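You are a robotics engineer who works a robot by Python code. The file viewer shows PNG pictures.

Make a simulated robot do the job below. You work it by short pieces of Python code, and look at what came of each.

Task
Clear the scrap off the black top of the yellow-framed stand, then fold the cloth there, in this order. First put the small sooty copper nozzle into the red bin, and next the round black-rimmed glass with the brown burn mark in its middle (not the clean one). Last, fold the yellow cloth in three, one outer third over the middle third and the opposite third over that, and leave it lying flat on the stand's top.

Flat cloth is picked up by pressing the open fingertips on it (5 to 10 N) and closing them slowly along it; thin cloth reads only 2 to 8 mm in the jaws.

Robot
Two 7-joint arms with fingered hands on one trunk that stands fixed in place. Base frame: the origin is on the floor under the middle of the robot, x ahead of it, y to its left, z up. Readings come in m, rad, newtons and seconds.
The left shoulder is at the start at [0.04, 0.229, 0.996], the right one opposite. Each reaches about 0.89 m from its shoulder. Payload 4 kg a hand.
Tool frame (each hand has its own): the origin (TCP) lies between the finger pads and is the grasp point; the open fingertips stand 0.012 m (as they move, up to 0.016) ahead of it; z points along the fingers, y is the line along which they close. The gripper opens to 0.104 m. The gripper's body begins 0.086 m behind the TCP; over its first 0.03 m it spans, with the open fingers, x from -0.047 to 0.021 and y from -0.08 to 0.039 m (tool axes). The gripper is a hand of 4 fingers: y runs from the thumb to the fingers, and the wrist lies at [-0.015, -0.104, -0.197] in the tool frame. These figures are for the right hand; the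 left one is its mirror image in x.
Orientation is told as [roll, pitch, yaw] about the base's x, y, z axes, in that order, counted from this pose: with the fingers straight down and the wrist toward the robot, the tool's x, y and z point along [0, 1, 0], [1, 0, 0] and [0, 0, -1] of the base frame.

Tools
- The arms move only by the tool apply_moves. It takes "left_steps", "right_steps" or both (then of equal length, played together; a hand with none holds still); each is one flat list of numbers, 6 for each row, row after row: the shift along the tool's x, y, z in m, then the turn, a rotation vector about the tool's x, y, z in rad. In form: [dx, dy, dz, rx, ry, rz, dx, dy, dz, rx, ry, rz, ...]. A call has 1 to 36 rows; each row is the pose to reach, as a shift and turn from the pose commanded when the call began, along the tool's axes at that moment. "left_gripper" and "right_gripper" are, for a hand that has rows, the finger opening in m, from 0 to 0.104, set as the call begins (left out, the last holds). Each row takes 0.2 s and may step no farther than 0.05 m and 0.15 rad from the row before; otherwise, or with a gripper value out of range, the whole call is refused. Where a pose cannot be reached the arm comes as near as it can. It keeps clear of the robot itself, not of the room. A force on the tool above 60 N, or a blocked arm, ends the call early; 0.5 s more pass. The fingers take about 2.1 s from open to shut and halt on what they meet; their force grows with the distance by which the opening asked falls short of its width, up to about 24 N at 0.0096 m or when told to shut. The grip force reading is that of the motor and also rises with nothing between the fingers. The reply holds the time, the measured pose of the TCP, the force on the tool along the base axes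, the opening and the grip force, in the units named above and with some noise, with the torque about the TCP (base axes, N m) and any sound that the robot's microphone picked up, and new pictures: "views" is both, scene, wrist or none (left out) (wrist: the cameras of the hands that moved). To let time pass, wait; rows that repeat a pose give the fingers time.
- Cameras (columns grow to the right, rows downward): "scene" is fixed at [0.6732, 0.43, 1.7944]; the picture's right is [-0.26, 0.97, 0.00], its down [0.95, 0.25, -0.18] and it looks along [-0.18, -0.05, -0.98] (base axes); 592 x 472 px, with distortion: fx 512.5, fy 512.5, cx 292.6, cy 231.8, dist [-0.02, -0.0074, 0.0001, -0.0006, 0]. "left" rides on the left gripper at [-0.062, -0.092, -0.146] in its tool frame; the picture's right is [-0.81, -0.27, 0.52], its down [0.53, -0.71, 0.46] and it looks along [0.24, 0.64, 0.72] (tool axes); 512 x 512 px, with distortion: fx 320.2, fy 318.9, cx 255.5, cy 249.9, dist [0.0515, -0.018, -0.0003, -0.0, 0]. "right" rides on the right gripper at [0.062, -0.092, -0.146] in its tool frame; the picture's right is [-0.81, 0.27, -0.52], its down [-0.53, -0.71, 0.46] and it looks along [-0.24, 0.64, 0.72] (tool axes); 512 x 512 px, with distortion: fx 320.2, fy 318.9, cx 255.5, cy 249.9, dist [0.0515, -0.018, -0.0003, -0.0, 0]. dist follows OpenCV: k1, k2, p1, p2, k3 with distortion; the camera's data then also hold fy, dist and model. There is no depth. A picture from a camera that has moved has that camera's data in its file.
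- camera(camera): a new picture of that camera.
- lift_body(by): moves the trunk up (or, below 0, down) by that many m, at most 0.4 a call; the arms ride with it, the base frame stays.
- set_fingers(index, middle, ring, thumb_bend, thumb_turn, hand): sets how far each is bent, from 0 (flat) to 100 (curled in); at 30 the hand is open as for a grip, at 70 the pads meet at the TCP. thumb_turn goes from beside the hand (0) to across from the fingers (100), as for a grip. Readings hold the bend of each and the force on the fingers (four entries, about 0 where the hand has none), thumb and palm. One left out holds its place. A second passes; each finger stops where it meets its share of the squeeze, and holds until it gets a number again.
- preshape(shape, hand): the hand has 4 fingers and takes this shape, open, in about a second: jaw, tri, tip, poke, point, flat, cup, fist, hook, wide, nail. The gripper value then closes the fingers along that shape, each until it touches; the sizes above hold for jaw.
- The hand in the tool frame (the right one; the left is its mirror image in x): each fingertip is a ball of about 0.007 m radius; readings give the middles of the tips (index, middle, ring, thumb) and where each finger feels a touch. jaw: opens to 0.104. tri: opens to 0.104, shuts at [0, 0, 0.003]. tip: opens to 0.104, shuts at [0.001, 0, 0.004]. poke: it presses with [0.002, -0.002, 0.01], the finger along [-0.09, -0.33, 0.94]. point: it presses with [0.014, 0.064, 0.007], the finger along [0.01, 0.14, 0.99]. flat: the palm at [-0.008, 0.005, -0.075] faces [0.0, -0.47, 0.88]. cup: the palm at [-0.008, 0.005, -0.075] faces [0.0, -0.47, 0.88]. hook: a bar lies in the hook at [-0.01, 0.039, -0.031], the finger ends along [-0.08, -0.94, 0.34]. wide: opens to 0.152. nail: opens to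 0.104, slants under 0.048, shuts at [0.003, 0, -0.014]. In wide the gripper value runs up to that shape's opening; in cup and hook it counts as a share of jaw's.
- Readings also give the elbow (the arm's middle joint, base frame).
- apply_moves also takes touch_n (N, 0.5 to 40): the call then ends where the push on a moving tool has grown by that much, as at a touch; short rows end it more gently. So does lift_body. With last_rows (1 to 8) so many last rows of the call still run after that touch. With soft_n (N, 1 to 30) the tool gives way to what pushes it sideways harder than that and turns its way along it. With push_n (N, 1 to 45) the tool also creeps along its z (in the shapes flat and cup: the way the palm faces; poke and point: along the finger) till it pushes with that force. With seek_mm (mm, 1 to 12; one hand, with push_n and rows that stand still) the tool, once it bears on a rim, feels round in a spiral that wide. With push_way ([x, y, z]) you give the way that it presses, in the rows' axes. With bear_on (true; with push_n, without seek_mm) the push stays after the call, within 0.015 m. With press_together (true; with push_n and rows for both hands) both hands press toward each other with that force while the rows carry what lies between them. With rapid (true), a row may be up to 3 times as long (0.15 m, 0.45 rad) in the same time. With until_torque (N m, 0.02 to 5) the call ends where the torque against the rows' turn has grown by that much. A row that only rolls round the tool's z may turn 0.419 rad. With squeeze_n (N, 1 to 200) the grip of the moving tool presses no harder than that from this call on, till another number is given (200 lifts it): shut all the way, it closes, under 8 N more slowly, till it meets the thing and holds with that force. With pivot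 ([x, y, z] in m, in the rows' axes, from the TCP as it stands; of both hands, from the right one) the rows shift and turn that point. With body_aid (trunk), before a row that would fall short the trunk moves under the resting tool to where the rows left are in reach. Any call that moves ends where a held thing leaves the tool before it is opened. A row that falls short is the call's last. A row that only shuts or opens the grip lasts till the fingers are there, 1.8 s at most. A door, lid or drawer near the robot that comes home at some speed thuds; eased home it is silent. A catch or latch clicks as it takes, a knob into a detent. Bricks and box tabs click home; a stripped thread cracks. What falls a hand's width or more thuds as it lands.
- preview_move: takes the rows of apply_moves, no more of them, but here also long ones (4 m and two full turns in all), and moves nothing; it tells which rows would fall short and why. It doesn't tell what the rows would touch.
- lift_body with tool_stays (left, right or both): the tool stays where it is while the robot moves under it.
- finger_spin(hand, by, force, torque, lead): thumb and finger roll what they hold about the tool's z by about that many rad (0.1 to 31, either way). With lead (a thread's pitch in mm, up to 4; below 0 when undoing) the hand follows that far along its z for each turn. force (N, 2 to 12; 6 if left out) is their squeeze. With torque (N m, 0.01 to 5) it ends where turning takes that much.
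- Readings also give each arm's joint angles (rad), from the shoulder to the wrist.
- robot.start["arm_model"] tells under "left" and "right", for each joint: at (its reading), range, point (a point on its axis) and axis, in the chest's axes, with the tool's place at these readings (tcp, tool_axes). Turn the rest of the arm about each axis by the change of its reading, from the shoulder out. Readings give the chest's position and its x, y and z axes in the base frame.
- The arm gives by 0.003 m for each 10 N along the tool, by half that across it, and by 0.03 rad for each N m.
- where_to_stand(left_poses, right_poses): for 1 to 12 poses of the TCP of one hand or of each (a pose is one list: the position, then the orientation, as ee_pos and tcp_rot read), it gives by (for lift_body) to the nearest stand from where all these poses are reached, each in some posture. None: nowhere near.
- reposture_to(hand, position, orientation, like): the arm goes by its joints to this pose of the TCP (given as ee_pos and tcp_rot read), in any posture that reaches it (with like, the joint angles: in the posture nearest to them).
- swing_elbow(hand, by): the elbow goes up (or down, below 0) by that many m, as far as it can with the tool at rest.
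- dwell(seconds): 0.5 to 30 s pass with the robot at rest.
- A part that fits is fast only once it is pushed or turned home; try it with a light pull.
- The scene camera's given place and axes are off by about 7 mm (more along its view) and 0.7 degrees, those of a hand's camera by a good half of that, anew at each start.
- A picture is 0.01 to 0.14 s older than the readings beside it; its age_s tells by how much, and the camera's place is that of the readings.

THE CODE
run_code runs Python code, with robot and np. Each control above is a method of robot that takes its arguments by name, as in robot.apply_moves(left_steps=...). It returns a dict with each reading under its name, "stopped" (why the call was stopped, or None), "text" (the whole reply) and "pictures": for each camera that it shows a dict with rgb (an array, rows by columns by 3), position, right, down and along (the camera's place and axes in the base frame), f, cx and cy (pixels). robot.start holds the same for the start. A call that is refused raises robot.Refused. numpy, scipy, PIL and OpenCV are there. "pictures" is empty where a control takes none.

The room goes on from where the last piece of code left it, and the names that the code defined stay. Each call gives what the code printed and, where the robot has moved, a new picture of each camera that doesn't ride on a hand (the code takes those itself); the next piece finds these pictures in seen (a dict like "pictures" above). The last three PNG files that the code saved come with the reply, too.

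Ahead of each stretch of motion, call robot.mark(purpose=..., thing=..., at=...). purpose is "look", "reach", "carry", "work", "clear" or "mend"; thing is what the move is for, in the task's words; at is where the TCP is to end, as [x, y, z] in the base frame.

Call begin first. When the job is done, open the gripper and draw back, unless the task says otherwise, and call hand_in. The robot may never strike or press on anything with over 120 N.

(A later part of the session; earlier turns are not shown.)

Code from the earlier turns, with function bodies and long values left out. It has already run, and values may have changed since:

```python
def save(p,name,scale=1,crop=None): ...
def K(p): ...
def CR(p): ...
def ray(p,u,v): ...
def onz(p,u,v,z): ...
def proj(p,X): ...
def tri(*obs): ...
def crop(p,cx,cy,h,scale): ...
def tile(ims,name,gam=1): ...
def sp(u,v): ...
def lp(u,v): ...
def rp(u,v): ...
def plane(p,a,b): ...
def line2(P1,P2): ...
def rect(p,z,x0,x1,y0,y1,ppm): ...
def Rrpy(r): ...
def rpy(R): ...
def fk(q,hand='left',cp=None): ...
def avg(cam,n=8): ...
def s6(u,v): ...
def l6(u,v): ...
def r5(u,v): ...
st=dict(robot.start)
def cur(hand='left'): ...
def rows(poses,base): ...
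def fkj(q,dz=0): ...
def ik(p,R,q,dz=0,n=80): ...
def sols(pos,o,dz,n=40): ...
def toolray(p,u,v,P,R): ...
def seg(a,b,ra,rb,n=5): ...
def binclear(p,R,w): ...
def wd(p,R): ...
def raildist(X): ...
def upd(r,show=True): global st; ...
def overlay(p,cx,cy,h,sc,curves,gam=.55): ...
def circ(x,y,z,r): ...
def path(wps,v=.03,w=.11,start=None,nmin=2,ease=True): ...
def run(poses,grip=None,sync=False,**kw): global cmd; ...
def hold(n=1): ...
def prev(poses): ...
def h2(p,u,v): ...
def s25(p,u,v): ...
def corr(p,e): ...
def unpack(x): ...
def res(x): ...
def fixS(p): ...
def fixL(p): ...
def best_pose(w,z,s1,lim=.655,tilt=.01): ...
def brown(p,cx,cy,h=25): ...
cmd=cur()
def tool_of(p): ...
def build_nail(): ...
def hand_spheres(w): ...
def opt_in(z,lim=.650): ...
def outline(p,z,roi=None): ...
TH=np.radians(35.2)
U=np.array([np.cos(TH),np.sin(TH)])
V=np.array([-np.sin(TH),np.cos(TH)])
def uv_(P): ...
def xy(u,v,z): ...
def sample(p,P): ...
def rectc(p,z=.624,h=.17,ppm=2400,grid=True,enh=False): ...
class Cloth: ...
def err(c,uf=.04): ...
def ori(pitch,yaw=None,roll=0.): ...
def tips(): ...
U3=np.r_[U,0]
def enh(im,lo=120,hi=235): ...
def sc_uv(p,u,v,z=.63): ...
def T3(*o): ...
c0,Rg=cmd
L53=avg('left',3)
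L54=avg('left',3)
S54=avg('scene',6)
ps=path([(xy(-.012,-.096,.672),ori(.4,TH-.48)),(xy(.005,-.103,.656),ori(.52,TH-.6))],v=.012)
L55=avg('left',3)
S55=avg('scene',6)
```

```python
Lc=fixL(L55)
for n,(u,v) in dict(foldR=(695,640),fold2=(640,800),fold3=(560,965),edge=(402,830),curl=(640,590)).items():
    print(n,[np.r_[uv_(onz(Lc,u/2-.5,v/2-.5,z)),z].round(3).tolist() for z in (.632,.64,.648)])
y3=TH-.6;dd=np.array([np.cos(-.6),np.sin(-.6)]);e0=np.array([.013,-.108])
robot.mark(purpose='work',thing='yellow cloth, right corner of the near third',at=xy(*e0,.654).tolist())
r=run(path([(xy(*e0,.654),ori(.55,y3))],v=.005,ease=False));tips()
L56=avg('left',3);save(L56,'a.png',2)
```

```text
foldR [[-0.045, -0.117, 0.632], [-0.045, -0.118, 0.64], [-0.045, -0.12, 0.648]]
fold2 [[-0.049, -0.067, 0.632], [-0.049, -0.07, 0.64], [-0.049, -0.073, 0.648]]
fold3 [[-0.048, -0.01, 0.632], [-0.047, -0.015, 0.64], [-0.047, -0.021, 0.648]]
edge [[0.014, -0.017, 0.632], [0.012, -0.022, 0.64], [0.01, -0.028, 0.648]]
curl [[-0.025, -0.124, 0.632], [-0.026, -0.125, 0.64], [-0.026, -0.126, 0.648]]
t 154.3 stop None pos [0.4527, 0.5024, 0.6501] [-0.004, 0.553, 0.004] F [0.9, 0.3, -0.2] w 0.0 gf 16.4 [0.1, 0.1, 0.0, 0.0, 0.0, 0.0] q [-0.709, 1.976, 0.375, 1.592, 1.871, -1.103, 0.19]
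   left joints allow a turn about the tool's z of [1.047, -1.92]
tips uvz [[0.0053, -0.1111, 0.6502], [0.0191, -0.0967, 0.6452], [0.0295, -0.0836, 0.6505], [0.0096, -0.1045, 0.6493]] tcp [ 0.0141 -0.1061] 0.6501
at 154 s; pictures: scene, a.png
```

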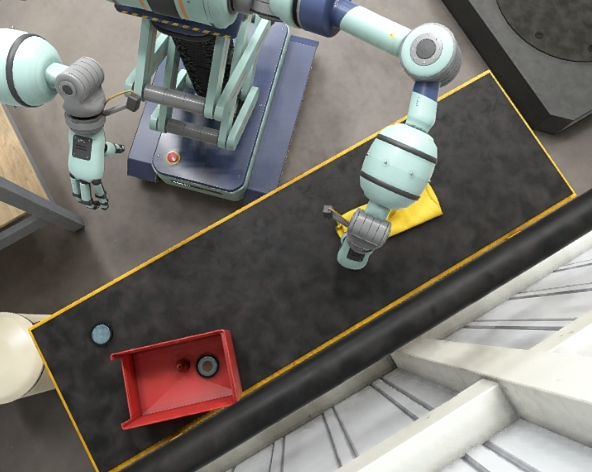

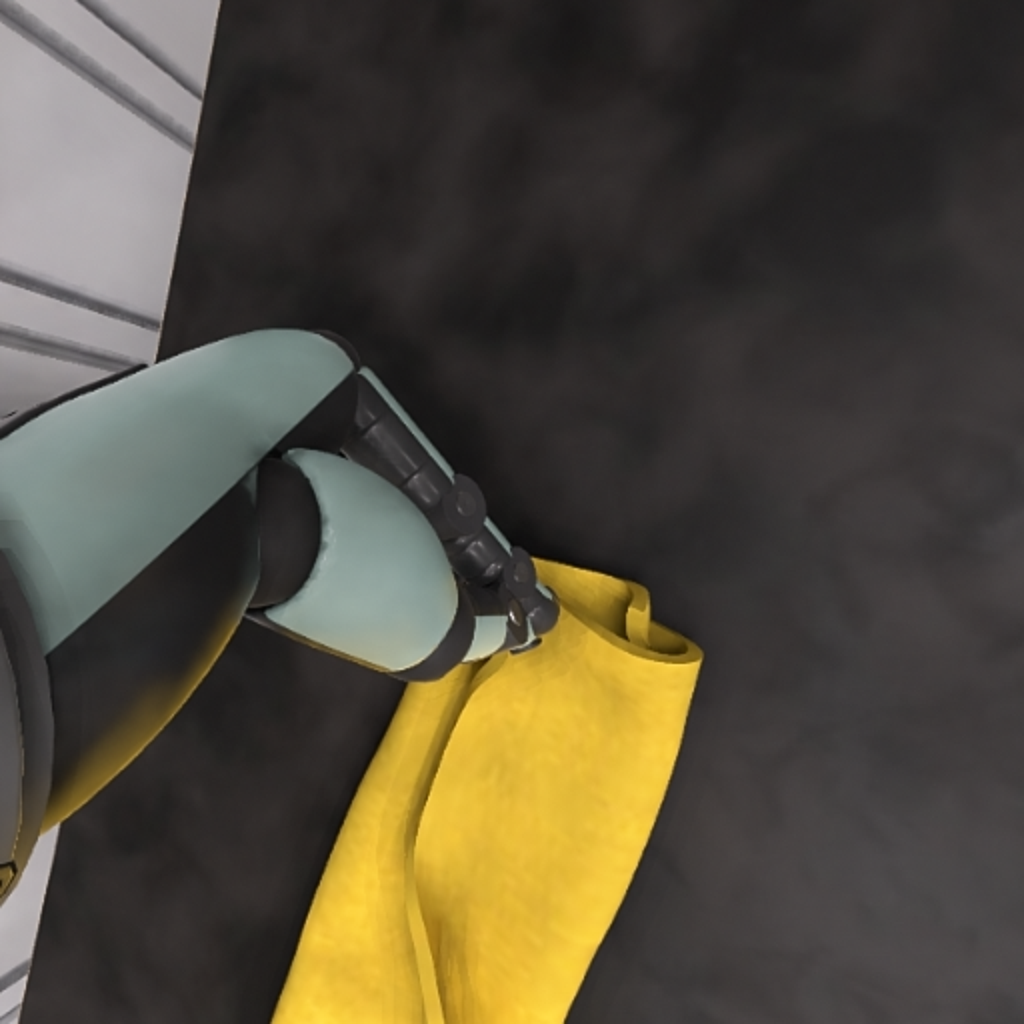

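```python
import inspect
S=avg('scene',8);L=avg('left',6)
rectc(fixS(S),z=.63).save('a.png');save(L,'b.png',2);save(S,'c.png',2)
tips();print(e0,dd,y3)
```

```text
tips uvz [[0.0053, -0.1111, 0.6502], [0.0191, -0.0967, 0.6452], [0.0295, -0.0836, 0.6505], [0.0096, -0.1045, 0.6493]] tcp [ 0.0141 -0.1061] 0.6501
[ 0.013 -0.108] [ 0.8253 -0.5646] 0.0143558967020041
at 154 s; pictures: a.png, b.png, c.png
```

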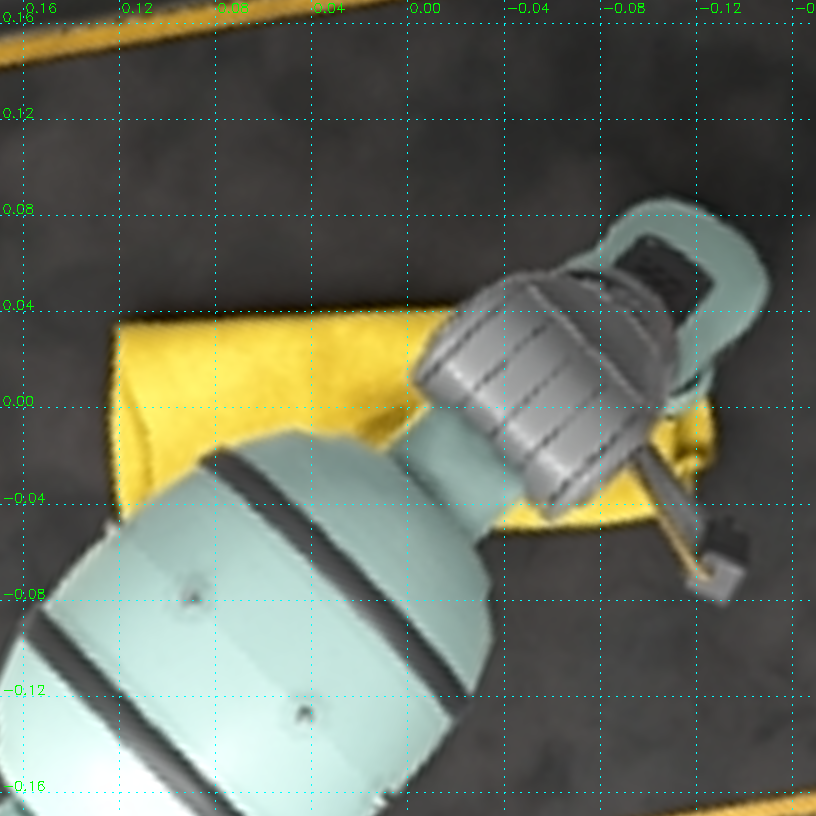

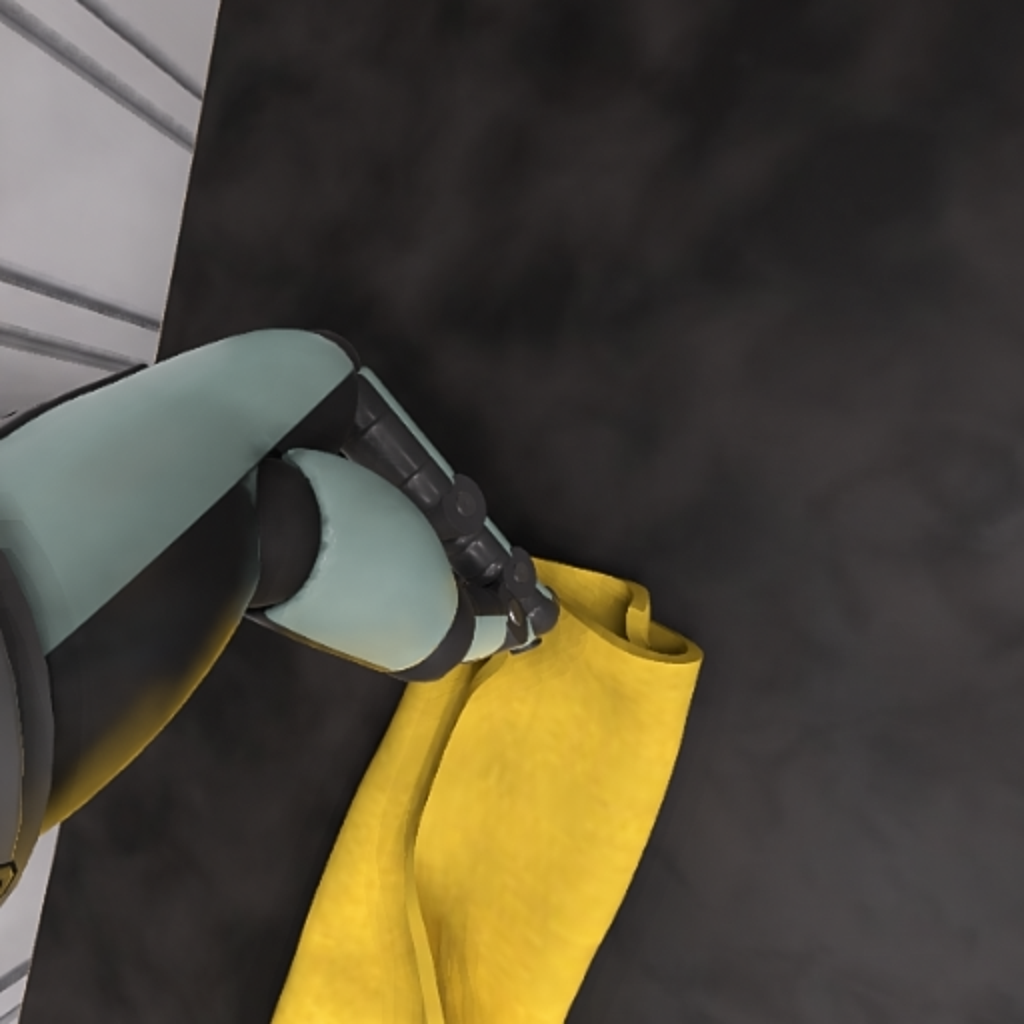

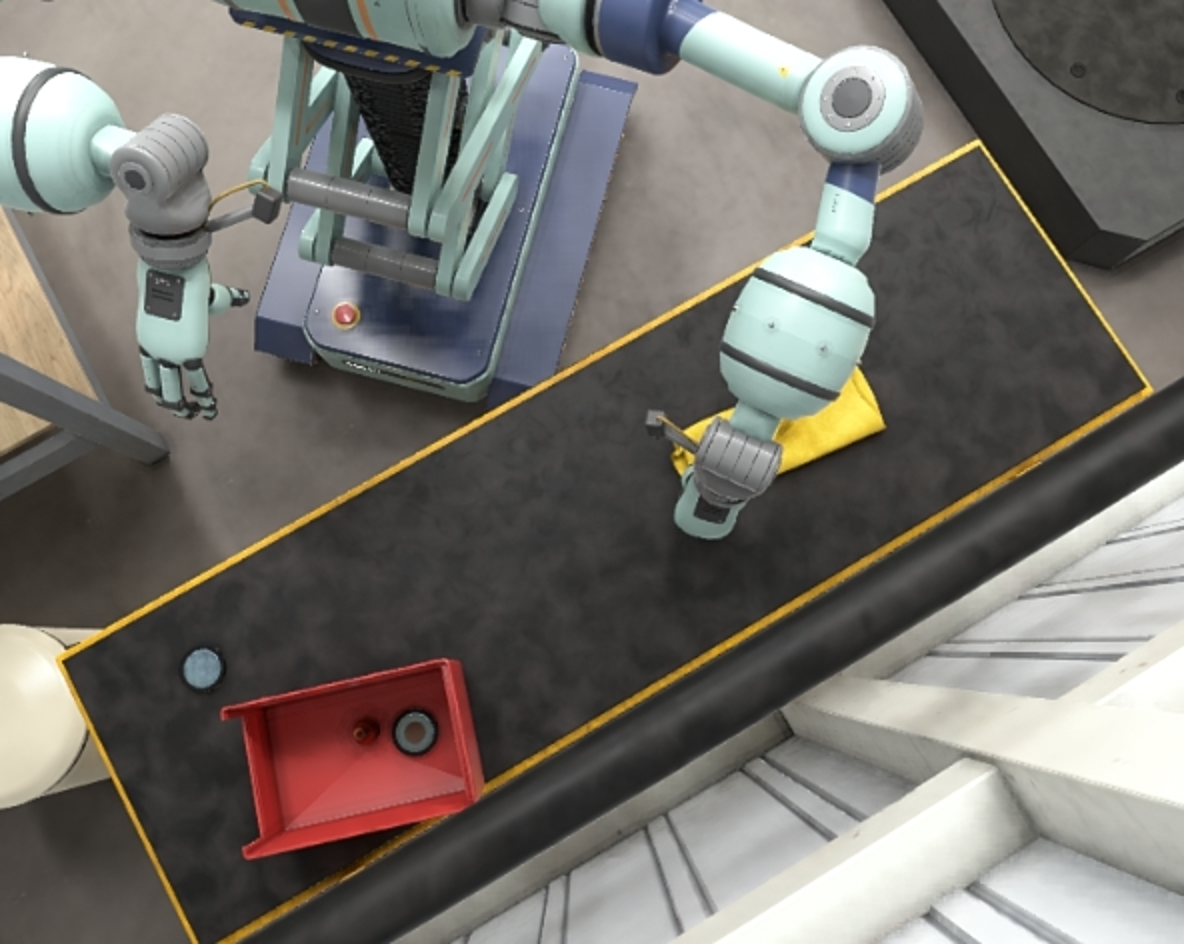

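```python
rowsR=[(0,.657,.50),(0,.660,.38),(.005,.660,.25),(.014,.658,.11),(.026,.656,0),(.038,.656,-.06),(.047,.665,-.08),(.046,.682,-.08)]
P1=[(xy(*(e0+s*dd),z),Rrpy(ori(p,y3))) for s,z,p in rowsR]
last=P1[-1]
P2=path([(xy(.01,-.06,.712),ori(-.07,y3+.3)),(xy(-.075,.062,.69),ori(-.05,TH+.15))],v=.035,start=last)
print(len(P1),len(P2));prev(P1+P2)
```

```text
8 9
every row is in reach
at 154 s; pictures: scene
```

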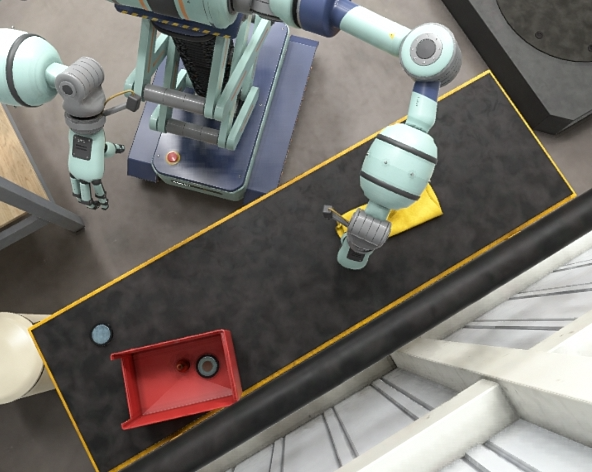

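```python
robot.mark(purpose='clear',thing='yellow cloth',at=list(P1[-1][0]))
run(P1,grip=.033,squeeze_n=200)
S=avg('scene',6);L=avg('left',6)
rectc(fixS(S),z=.63).save('a.png');save(L,'b.png',2);tips()
```

```text
t 157.1 stop None pos [0.4991, 0.501, 0.6799] [-0.001, -0.075, 0.016] F [-0.7, -0.1, -0.4] w 0.0316 gf 0.1 [0.1, 0.1, 0.0, 0.1, 0.0, 0.0] q [-0.276, 1.435, 0.314, 1.894, 1.218, -0.946, 0.363]
   left joints allow a turn about the tool's z of [2.793, -3.142]
tips uvz [[0.0668, -0.1518, 0.6787], [0.0773, -0.1382, 0.678], [0.0862, -0.125, 0.6819], [0.0311, -0.1196, 0.6745]] tcp [ 0.0512 -0.134 ] 0.6799
at 157 s; pictures: scene, a.png, b.png
```

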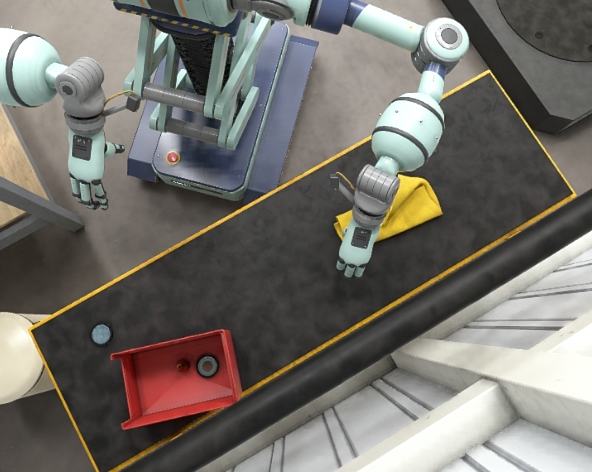

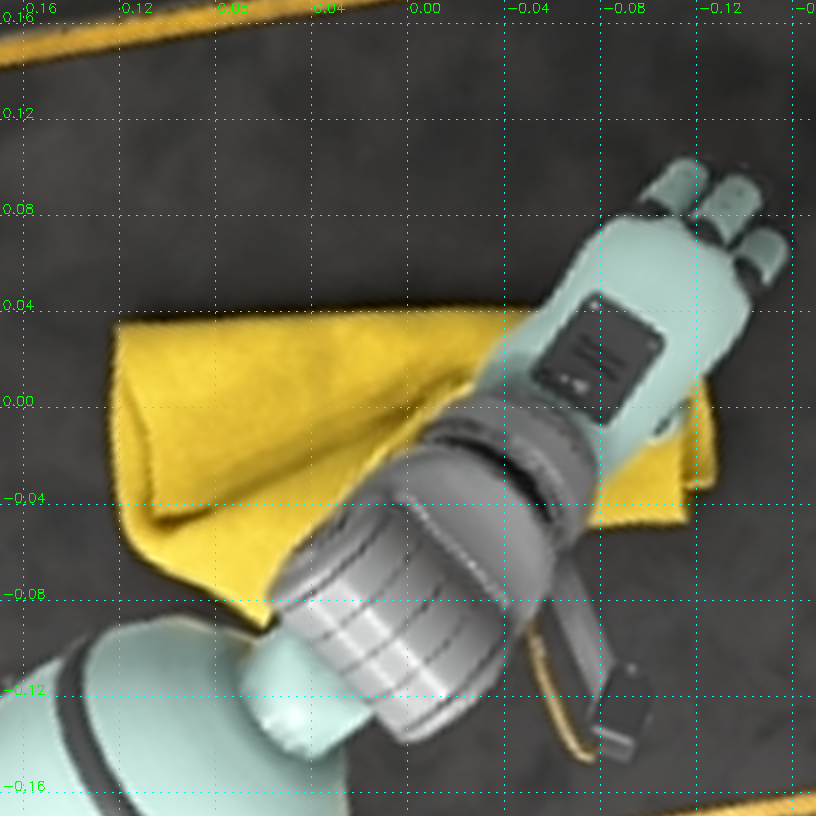

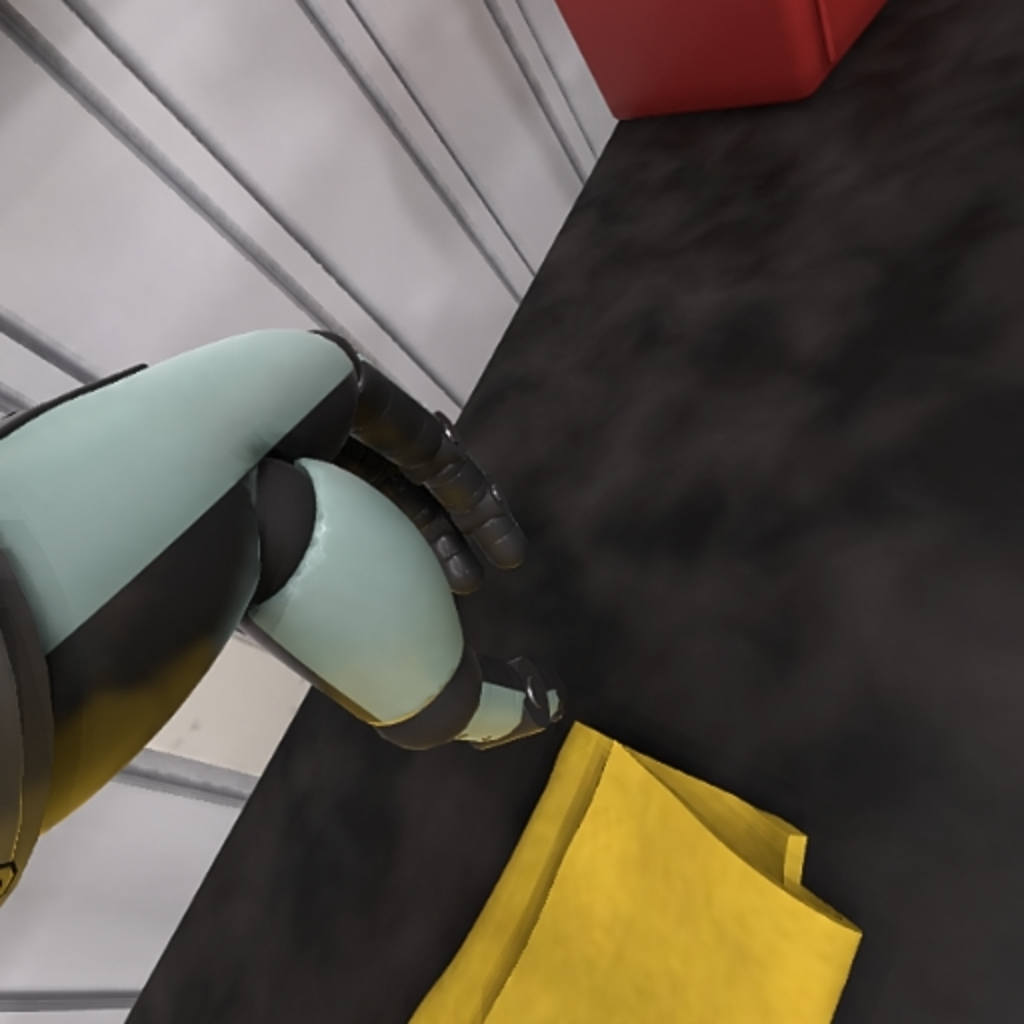

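```python
S_prev=S
P2=path([(xy(.005,-.06,.705),ori(-.07,y3+.3)),(xy(-.07,.052,.69),ori(-.05,TH+.12)),(xy(-.079,.062,.668),ori(-.05,TH+.15))],v=.035)
robot.mark(purpose='reach',thing='yellow cloth',at=list(xy(-.079,.062,.634)))
run(P2)
S=avg('scene',8);L=avg('left',6)
rectc(fixS(S),z=.63).save('a.png');save(L,'b.png',2);rectc(fixL(L),z=.627).save('c.png');tips()
```

```text
t 159.9 stop None pos [0.2796, 0.5873, 0.6657] [0.002, -0.046, 0.764] F [0.5, -0.8, -0.1] w 0.0316 gf 0.1 [0.0, 0.0, 0.1, 0.1, 0.0, 0.1] q [-0.616, 0.716, 1.089, 2.311, 0.754, -1.595, 0.565]
   left joints allow a turn about the tool's z of [3.142, -1.222]
tips uvz [[-0.055, 0.0606, 0.6638], [-0.0565, 0.0778, 0.6631], [-0.0589, 0.0935, 0.6671], [-0.1031, 0.0599, 0.6611]] tcp [-0.0784  0.063 ] 0.6657
at 160 s; pictures: scene, a.png, b.png, c.png
```

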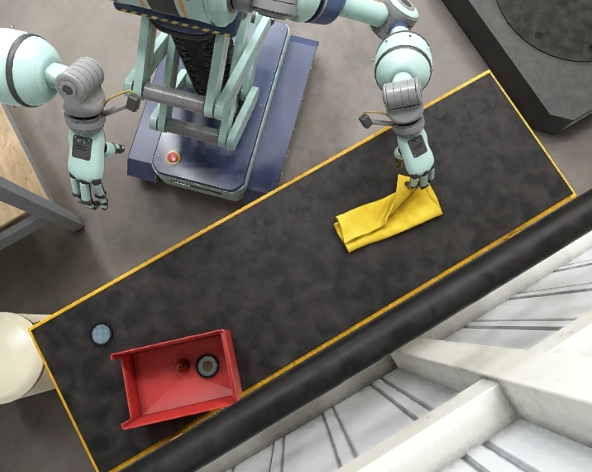

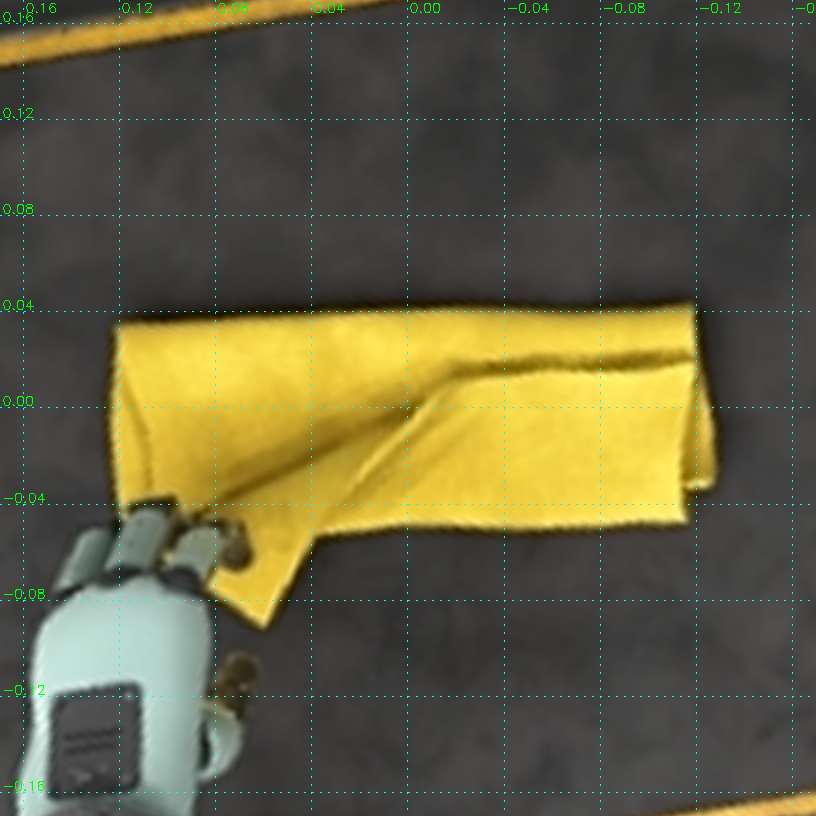

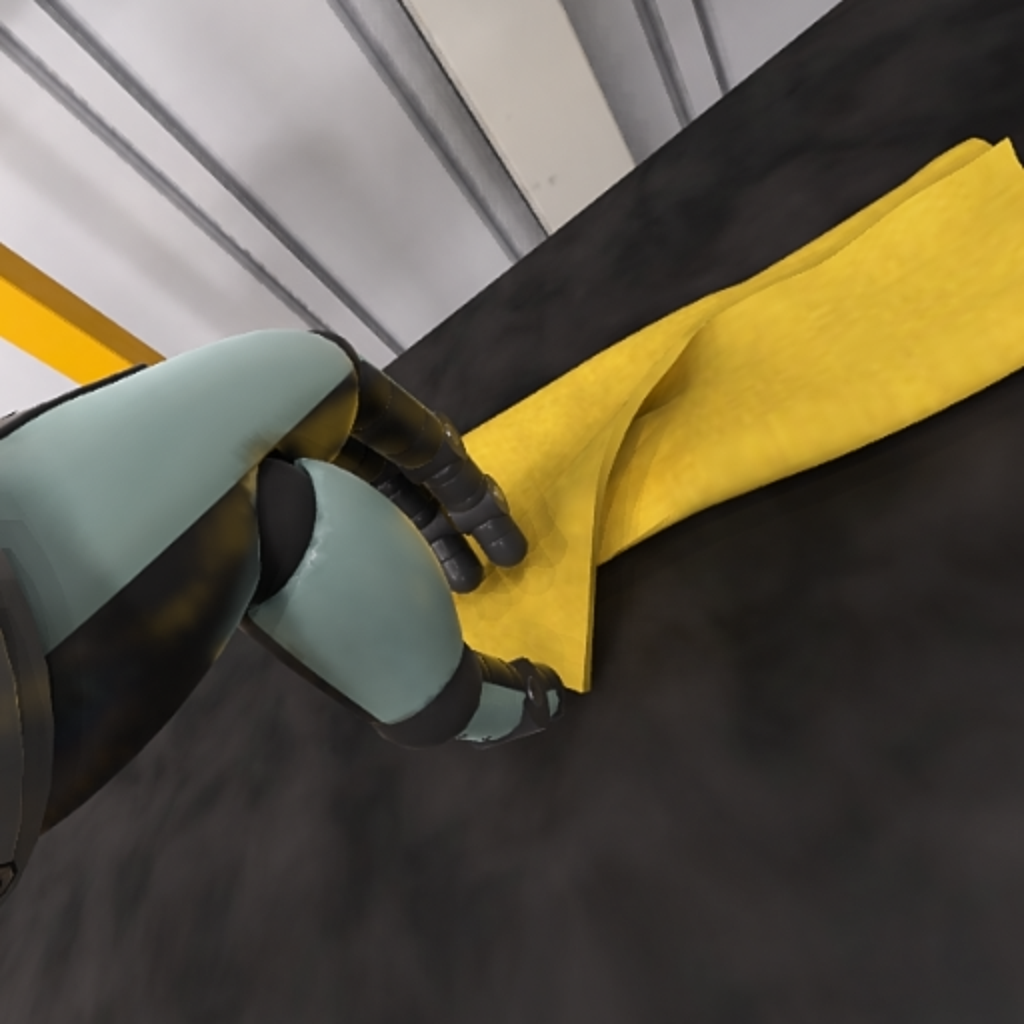

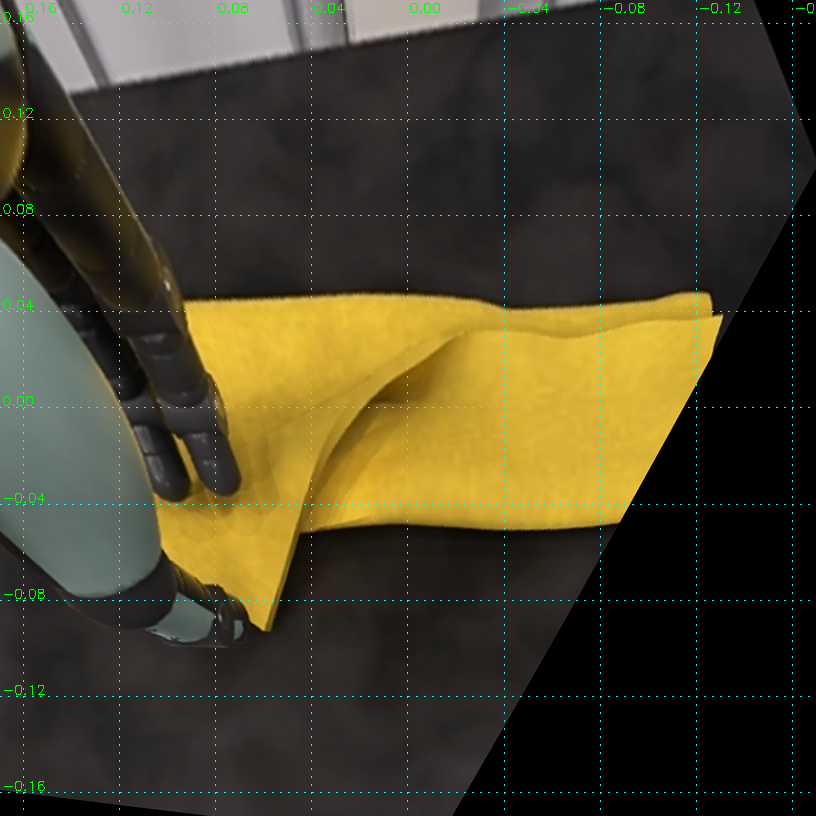

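```python
y4=TH+.19;d4=np.array([np.cos(.19),np.sin(.19)]);g0=np.array([-.080,.0615])
robot.mark(purpose='reach',thing='yellow cloth',at=list(xy(*g0,.634)))
r=run([(xy(*g0,z),Rrpy(ori(p,y4))) for z,p in[(.658,-.055),(.650,-.06),(.644,-.065),(.639,-.07),(.635,-.07),(.632,-.07),(.630,-.07)]],touch_n=4,sync=True)
tips()
L=avg('left',4);save(L,'b.png',2)
```

```text
t 162.2 stop stopped in row 7 (left hand): the force on the tool changed by as much as was asked; the commanded pose now lies on the row's line, as far along as the tool got pos [0.2778, 0.5871, 0.6355] [0.004, -0.068, 0.801] F [-0.3, -0.4, 1.2] w 0.0323 gf 0.2 [0.1, 0.1, 0.1, 0.0, 0.0, 0.0] q [-0.628, 0.651, 1.007, 2.316, 0.641, -1.518, 0.593]
   left joints allow a turn about the tool's z of [3.84, -0.698]
   stopped in row 7 (left hand) the force on the tool changed by as much as was asked; the commanded pose now lies on the row's line, as far along as the tool got
tips uvz [[-0.0565, 0.0623, 0.6341], [-0.059, 0.0794, 0.6327], [-0.0616, 0.095, 0.6374], [-0.1045, 0.0599, 0.6303]] tcp [-0.08    0.0639] 0.6355
at 162 s; pictures: scene, b.png
```

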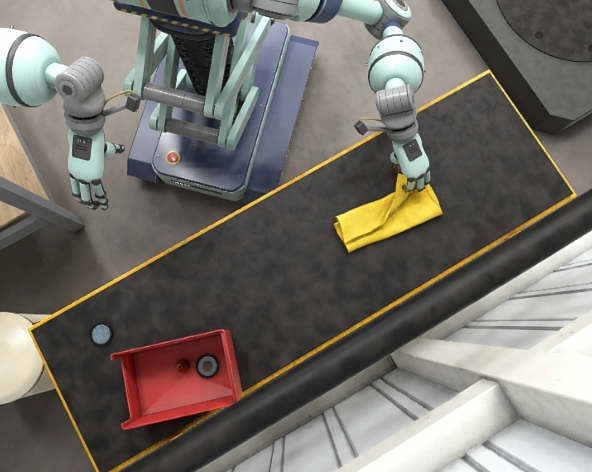

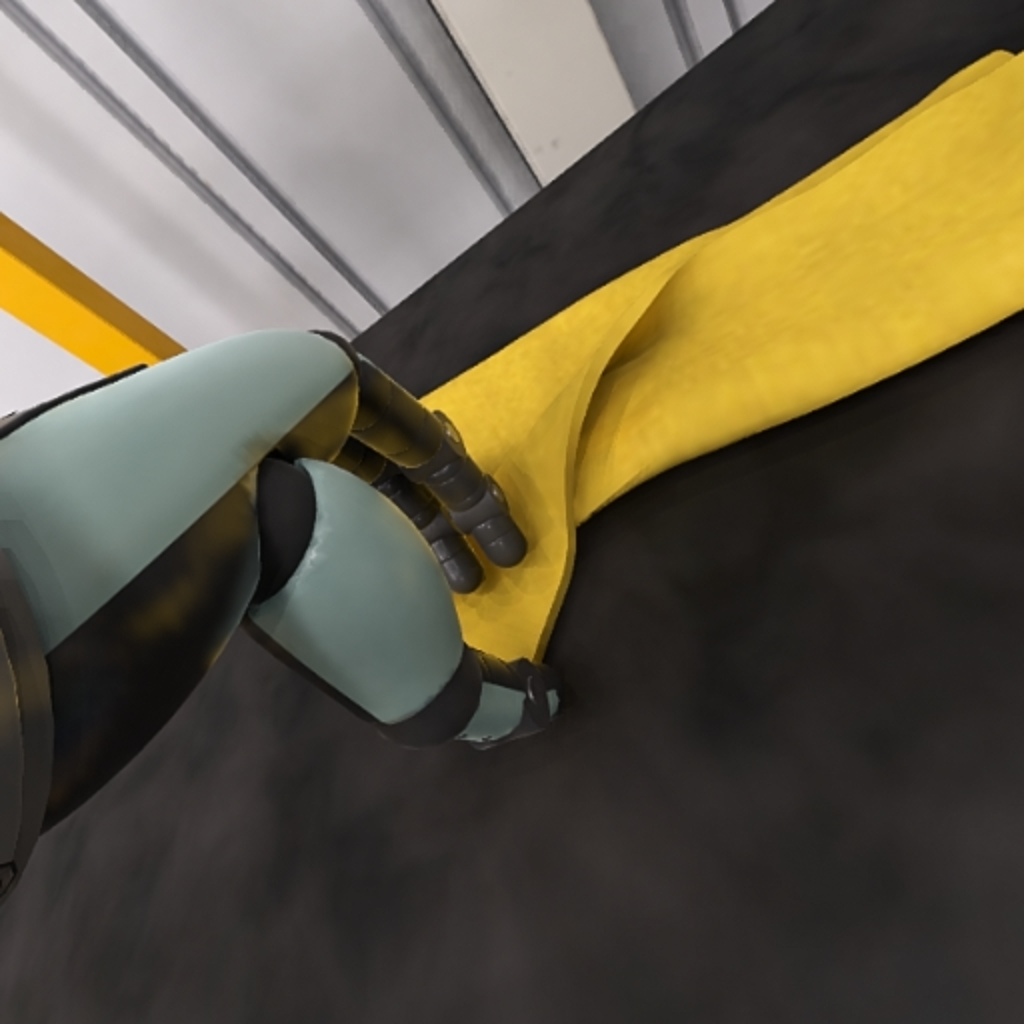

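```python
run(hold(3),push_n=5.5,sync=True)
P0,R0=cmd;hy=np.r_[d4[0]*U+d4[1]*V,0]
run([(P0+hy*min(.017,.0025*k),R0) for k in range(1,11)],grip=0,squeeze_n=16,push_n=5.5,sync=True)
tips()
S=avg('scene',6);L=avg('left',4);save(L,'b.png',2);rectc(fixS(S),z=.63).save('a.png')
```

```text
t 163.0 stop None pos [0.279, 0.5852, 0.6352] [0.003, -0.07, 0.799] F [-0.1, -1.3, 4.3] w 0.0314 gf 0.0 [0.1, 0.0, 0.0, 0.0, 0.3, 0.0] q [-0.628, 0.648, 1.005, 2.316, 0.637, -1.511, 0.592]
   left_mean force [0.2, -1.03, 3.64]
   left_touch [None, None, None, [-0.0033, -0.0276, 0.0125]]
   right_mean force [0.3, 0.13, -0.33]
   left joints allow a turn about the tool's z of [3.84, -0.698]
t 165.5 stop None pos [0.2908, 0.599, 0.6345] [0.005, -0.067, 0.8] F [-1.0, -1.7, 5.9] w 0.0002 gf 16.0 [0.0, 0.1, 0.0, 0.0, 0.1, 0.1] q [-0.6, 0.688, 0.984, 2.258, 0.641, -1.503, 0.588]
   left_mean force [-1.24, -1.55, 5.15]
   right_mean force [-0.39, -0.05, -0.06]
   left joints allow a turn about the tool's z of [3.84, -1.92]
tips uvz [[-0.0657, 0.0616, 0.6333], [-0.0629, 0.0766, 0.6312], [-0.0678, 0.0929, 0.6351], [-0.0655, 0.0705, 0.6332]] tcp [-0.0625  0.0661] 0.6345
at 166 s; pictures: scene, b.png, a.png
```

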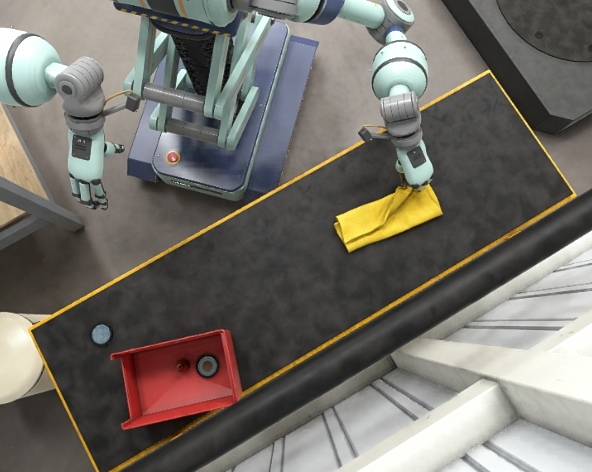

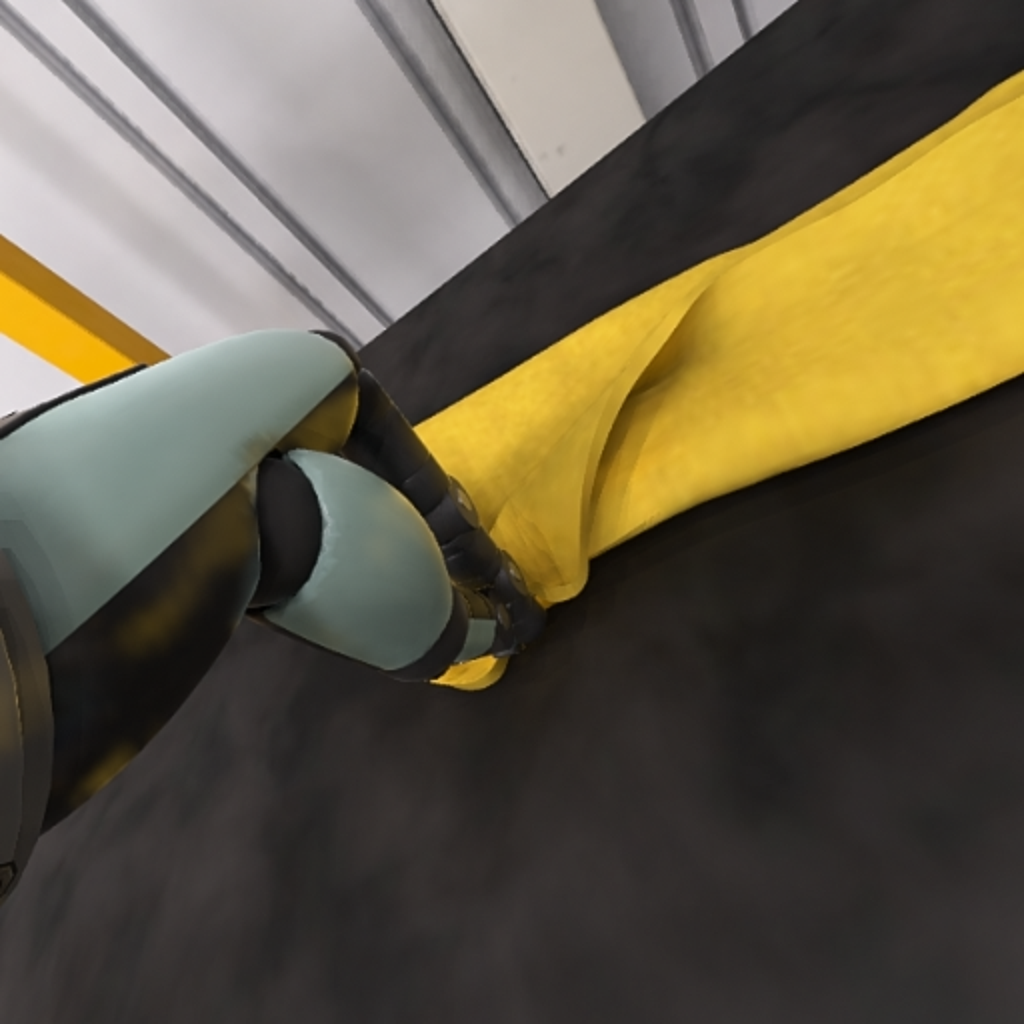

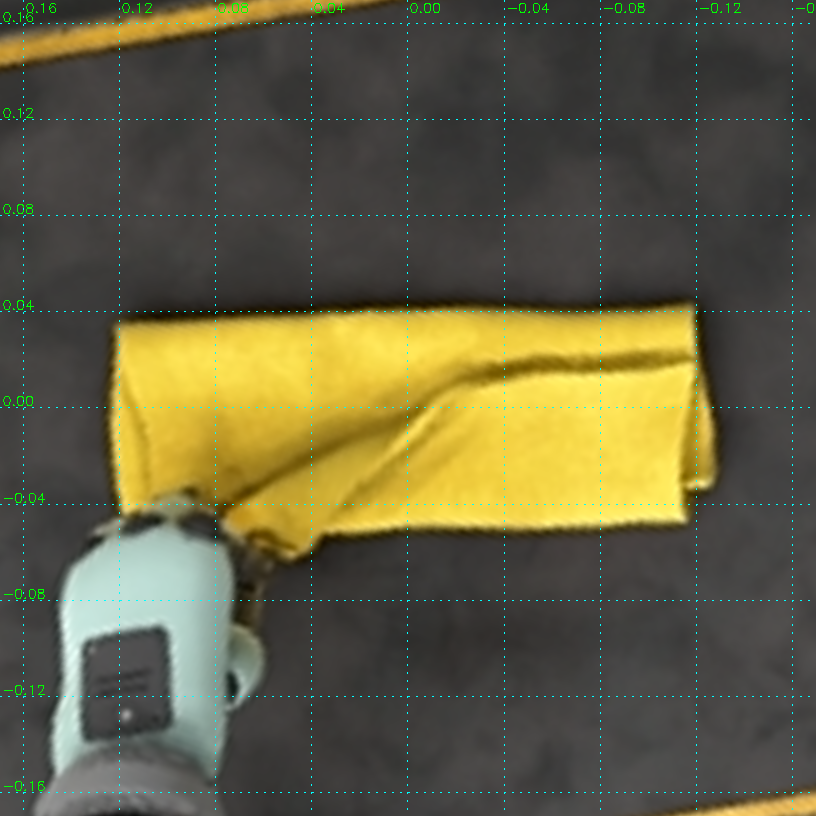

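```python
y5=TH+.6
A=path([(xy(-.058,.071,.652),ori(.0,TH+.24)),(xy(-.040,.084,.669),ori(.18,TH+.38)),(xy(-.015,.095,.668),ori(.38,TH+.52)),(xy(.001,.099,.655),ori(.52,y5))],v=.012,w=.07)
print(len(A));prev(A)
for p,R in A: print(uv_(p).round(4),p[2].round(4))
```

```text
13
every row is in reach

[-0.0613  0.0676] 0.641
[-0.0585  0.0705] 0.6508
[-0.0548  0.0739] 0.6577
[-0.0498  0.0776] 0.6638
[-0.0442  0.0814] 0.6679
[-0.0385  0.0849] 0.669
[-0.0323  0.0881] 0.6689
[-0.0255  0.0911] 0.6687
[-0.0187  0.0937] 0.6683
[-0.0123  0.0959] 0.6673
[-0.0059  0.0976] 0.6626
[-0.0012  0.0986] 0.6575
[0.001 0.099] 0.655
at 166 s; pictures: scene
```

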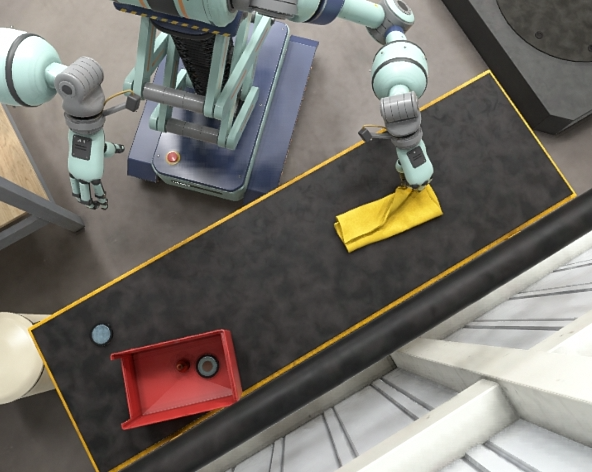

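```python
robot.mark(purpose='work',thing='yellow cloth',at=list(A[-1][0]))
run(A[:7]);tips()
S=avg('scene',6);L=avg('left',4);save(L,'b.png',2);rectc(fixS(S),z=.63).save('a.png')
```

```text
t 168.3 stop None pos [0.3021, 0.634, 0.6661] [-0.002, 0.247, 1.041] F [-0.5, -0.1, -0.7] w 0.0002 gf 15.6 [0.0, 0.0, 0.0, 0.0, 0.0, 0.0] q [-0.466, 0.984, 0.96, 1.941, 0.859, -1.819, 0.782]
   left joints allow a turn about the tool's z of [2.269, -1.047]
tips uvz [[-0.0336, 0.0827, 0.6645], [-0.0359, 0.0987, 0.6625], [-0.0401, 0.1137, 0.6652], [-0.032, 0.0907, 0.6642]] tcp [-0.0331  0.0882] 0.6661
at 170 s; pictures: scene, b.png, a.png
```

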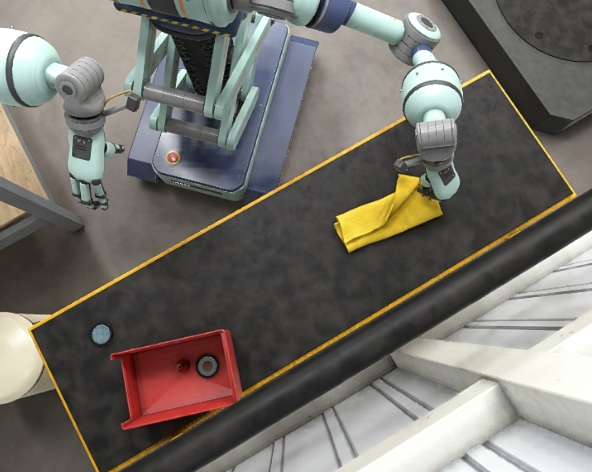

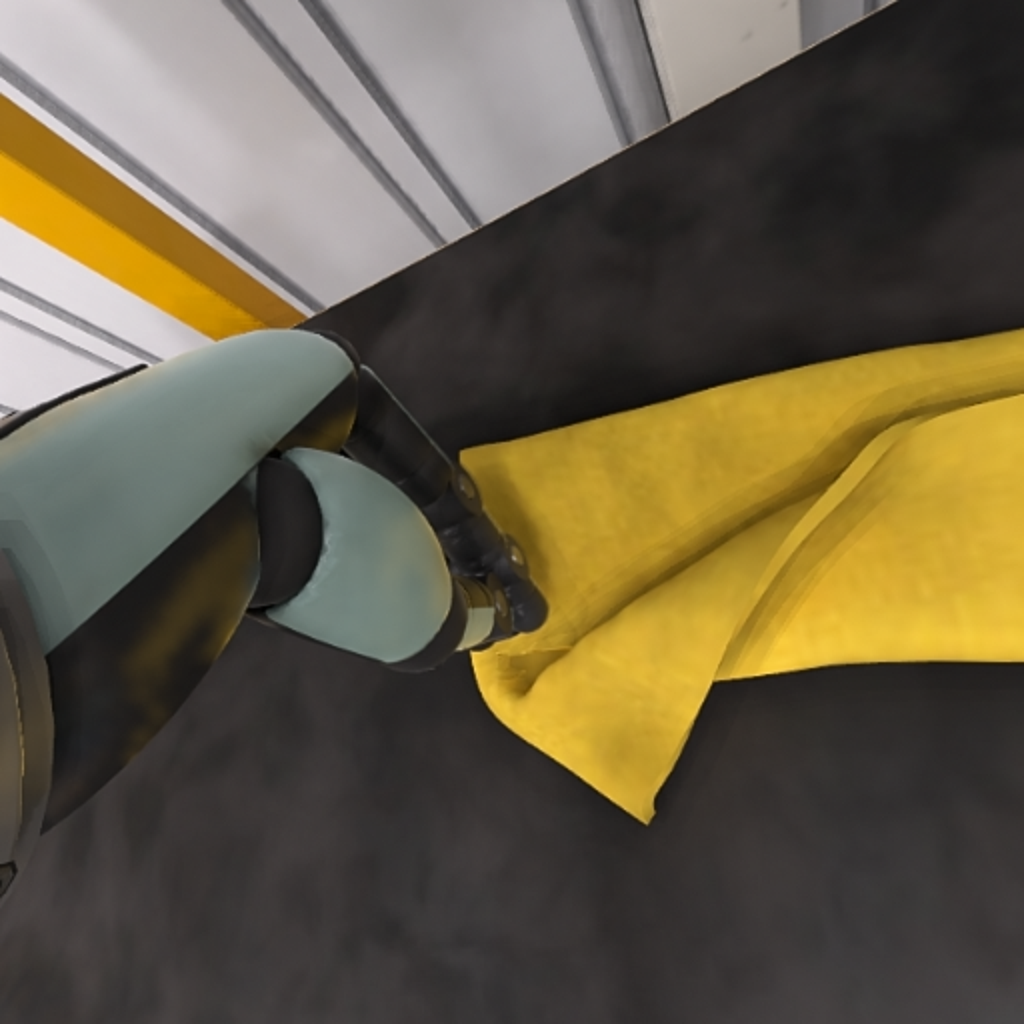

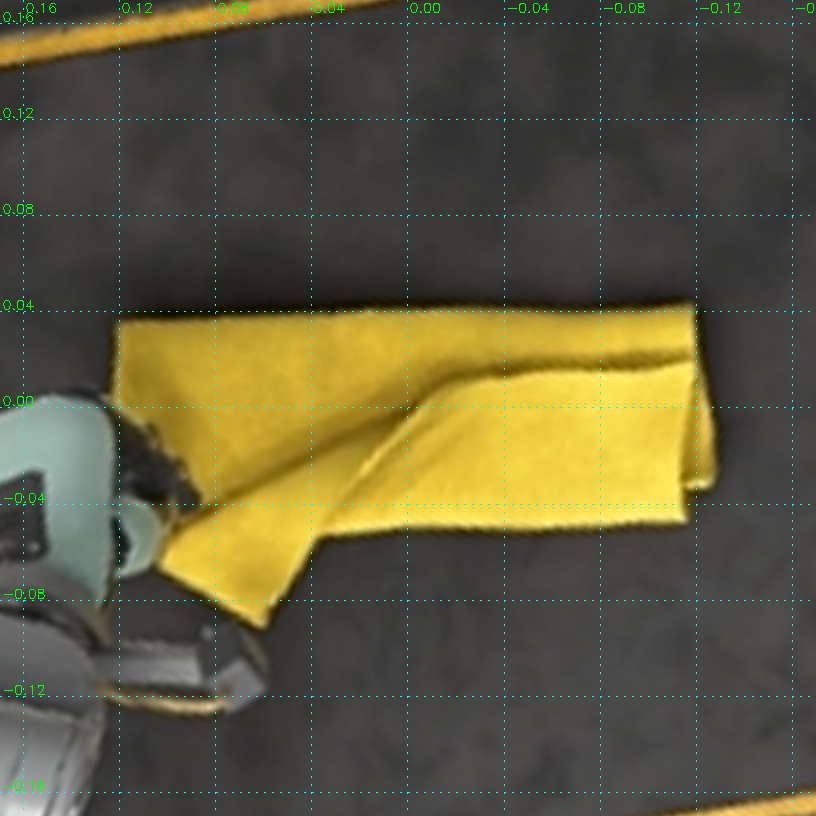

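```python
S=avg('scene',10);L=avg('left',8);Sc=fixS(S);Lc=fixL(L)
print(st['left_fingertips'])
tile([crop(L,310,370,70,6),crop(S,408,190,28,15)],'a.png')
rectc(Lc,z=.625).save('b.png')
```

```text
[[-0.0048, -0.0023, 0.0022], [0.0107, 0.0026, 0.003], [0.0261, 0.0043, -0.0002], [0.0018, 0.0024, 0.0013]]
at 174 s; pictures: a.png, b.png
```

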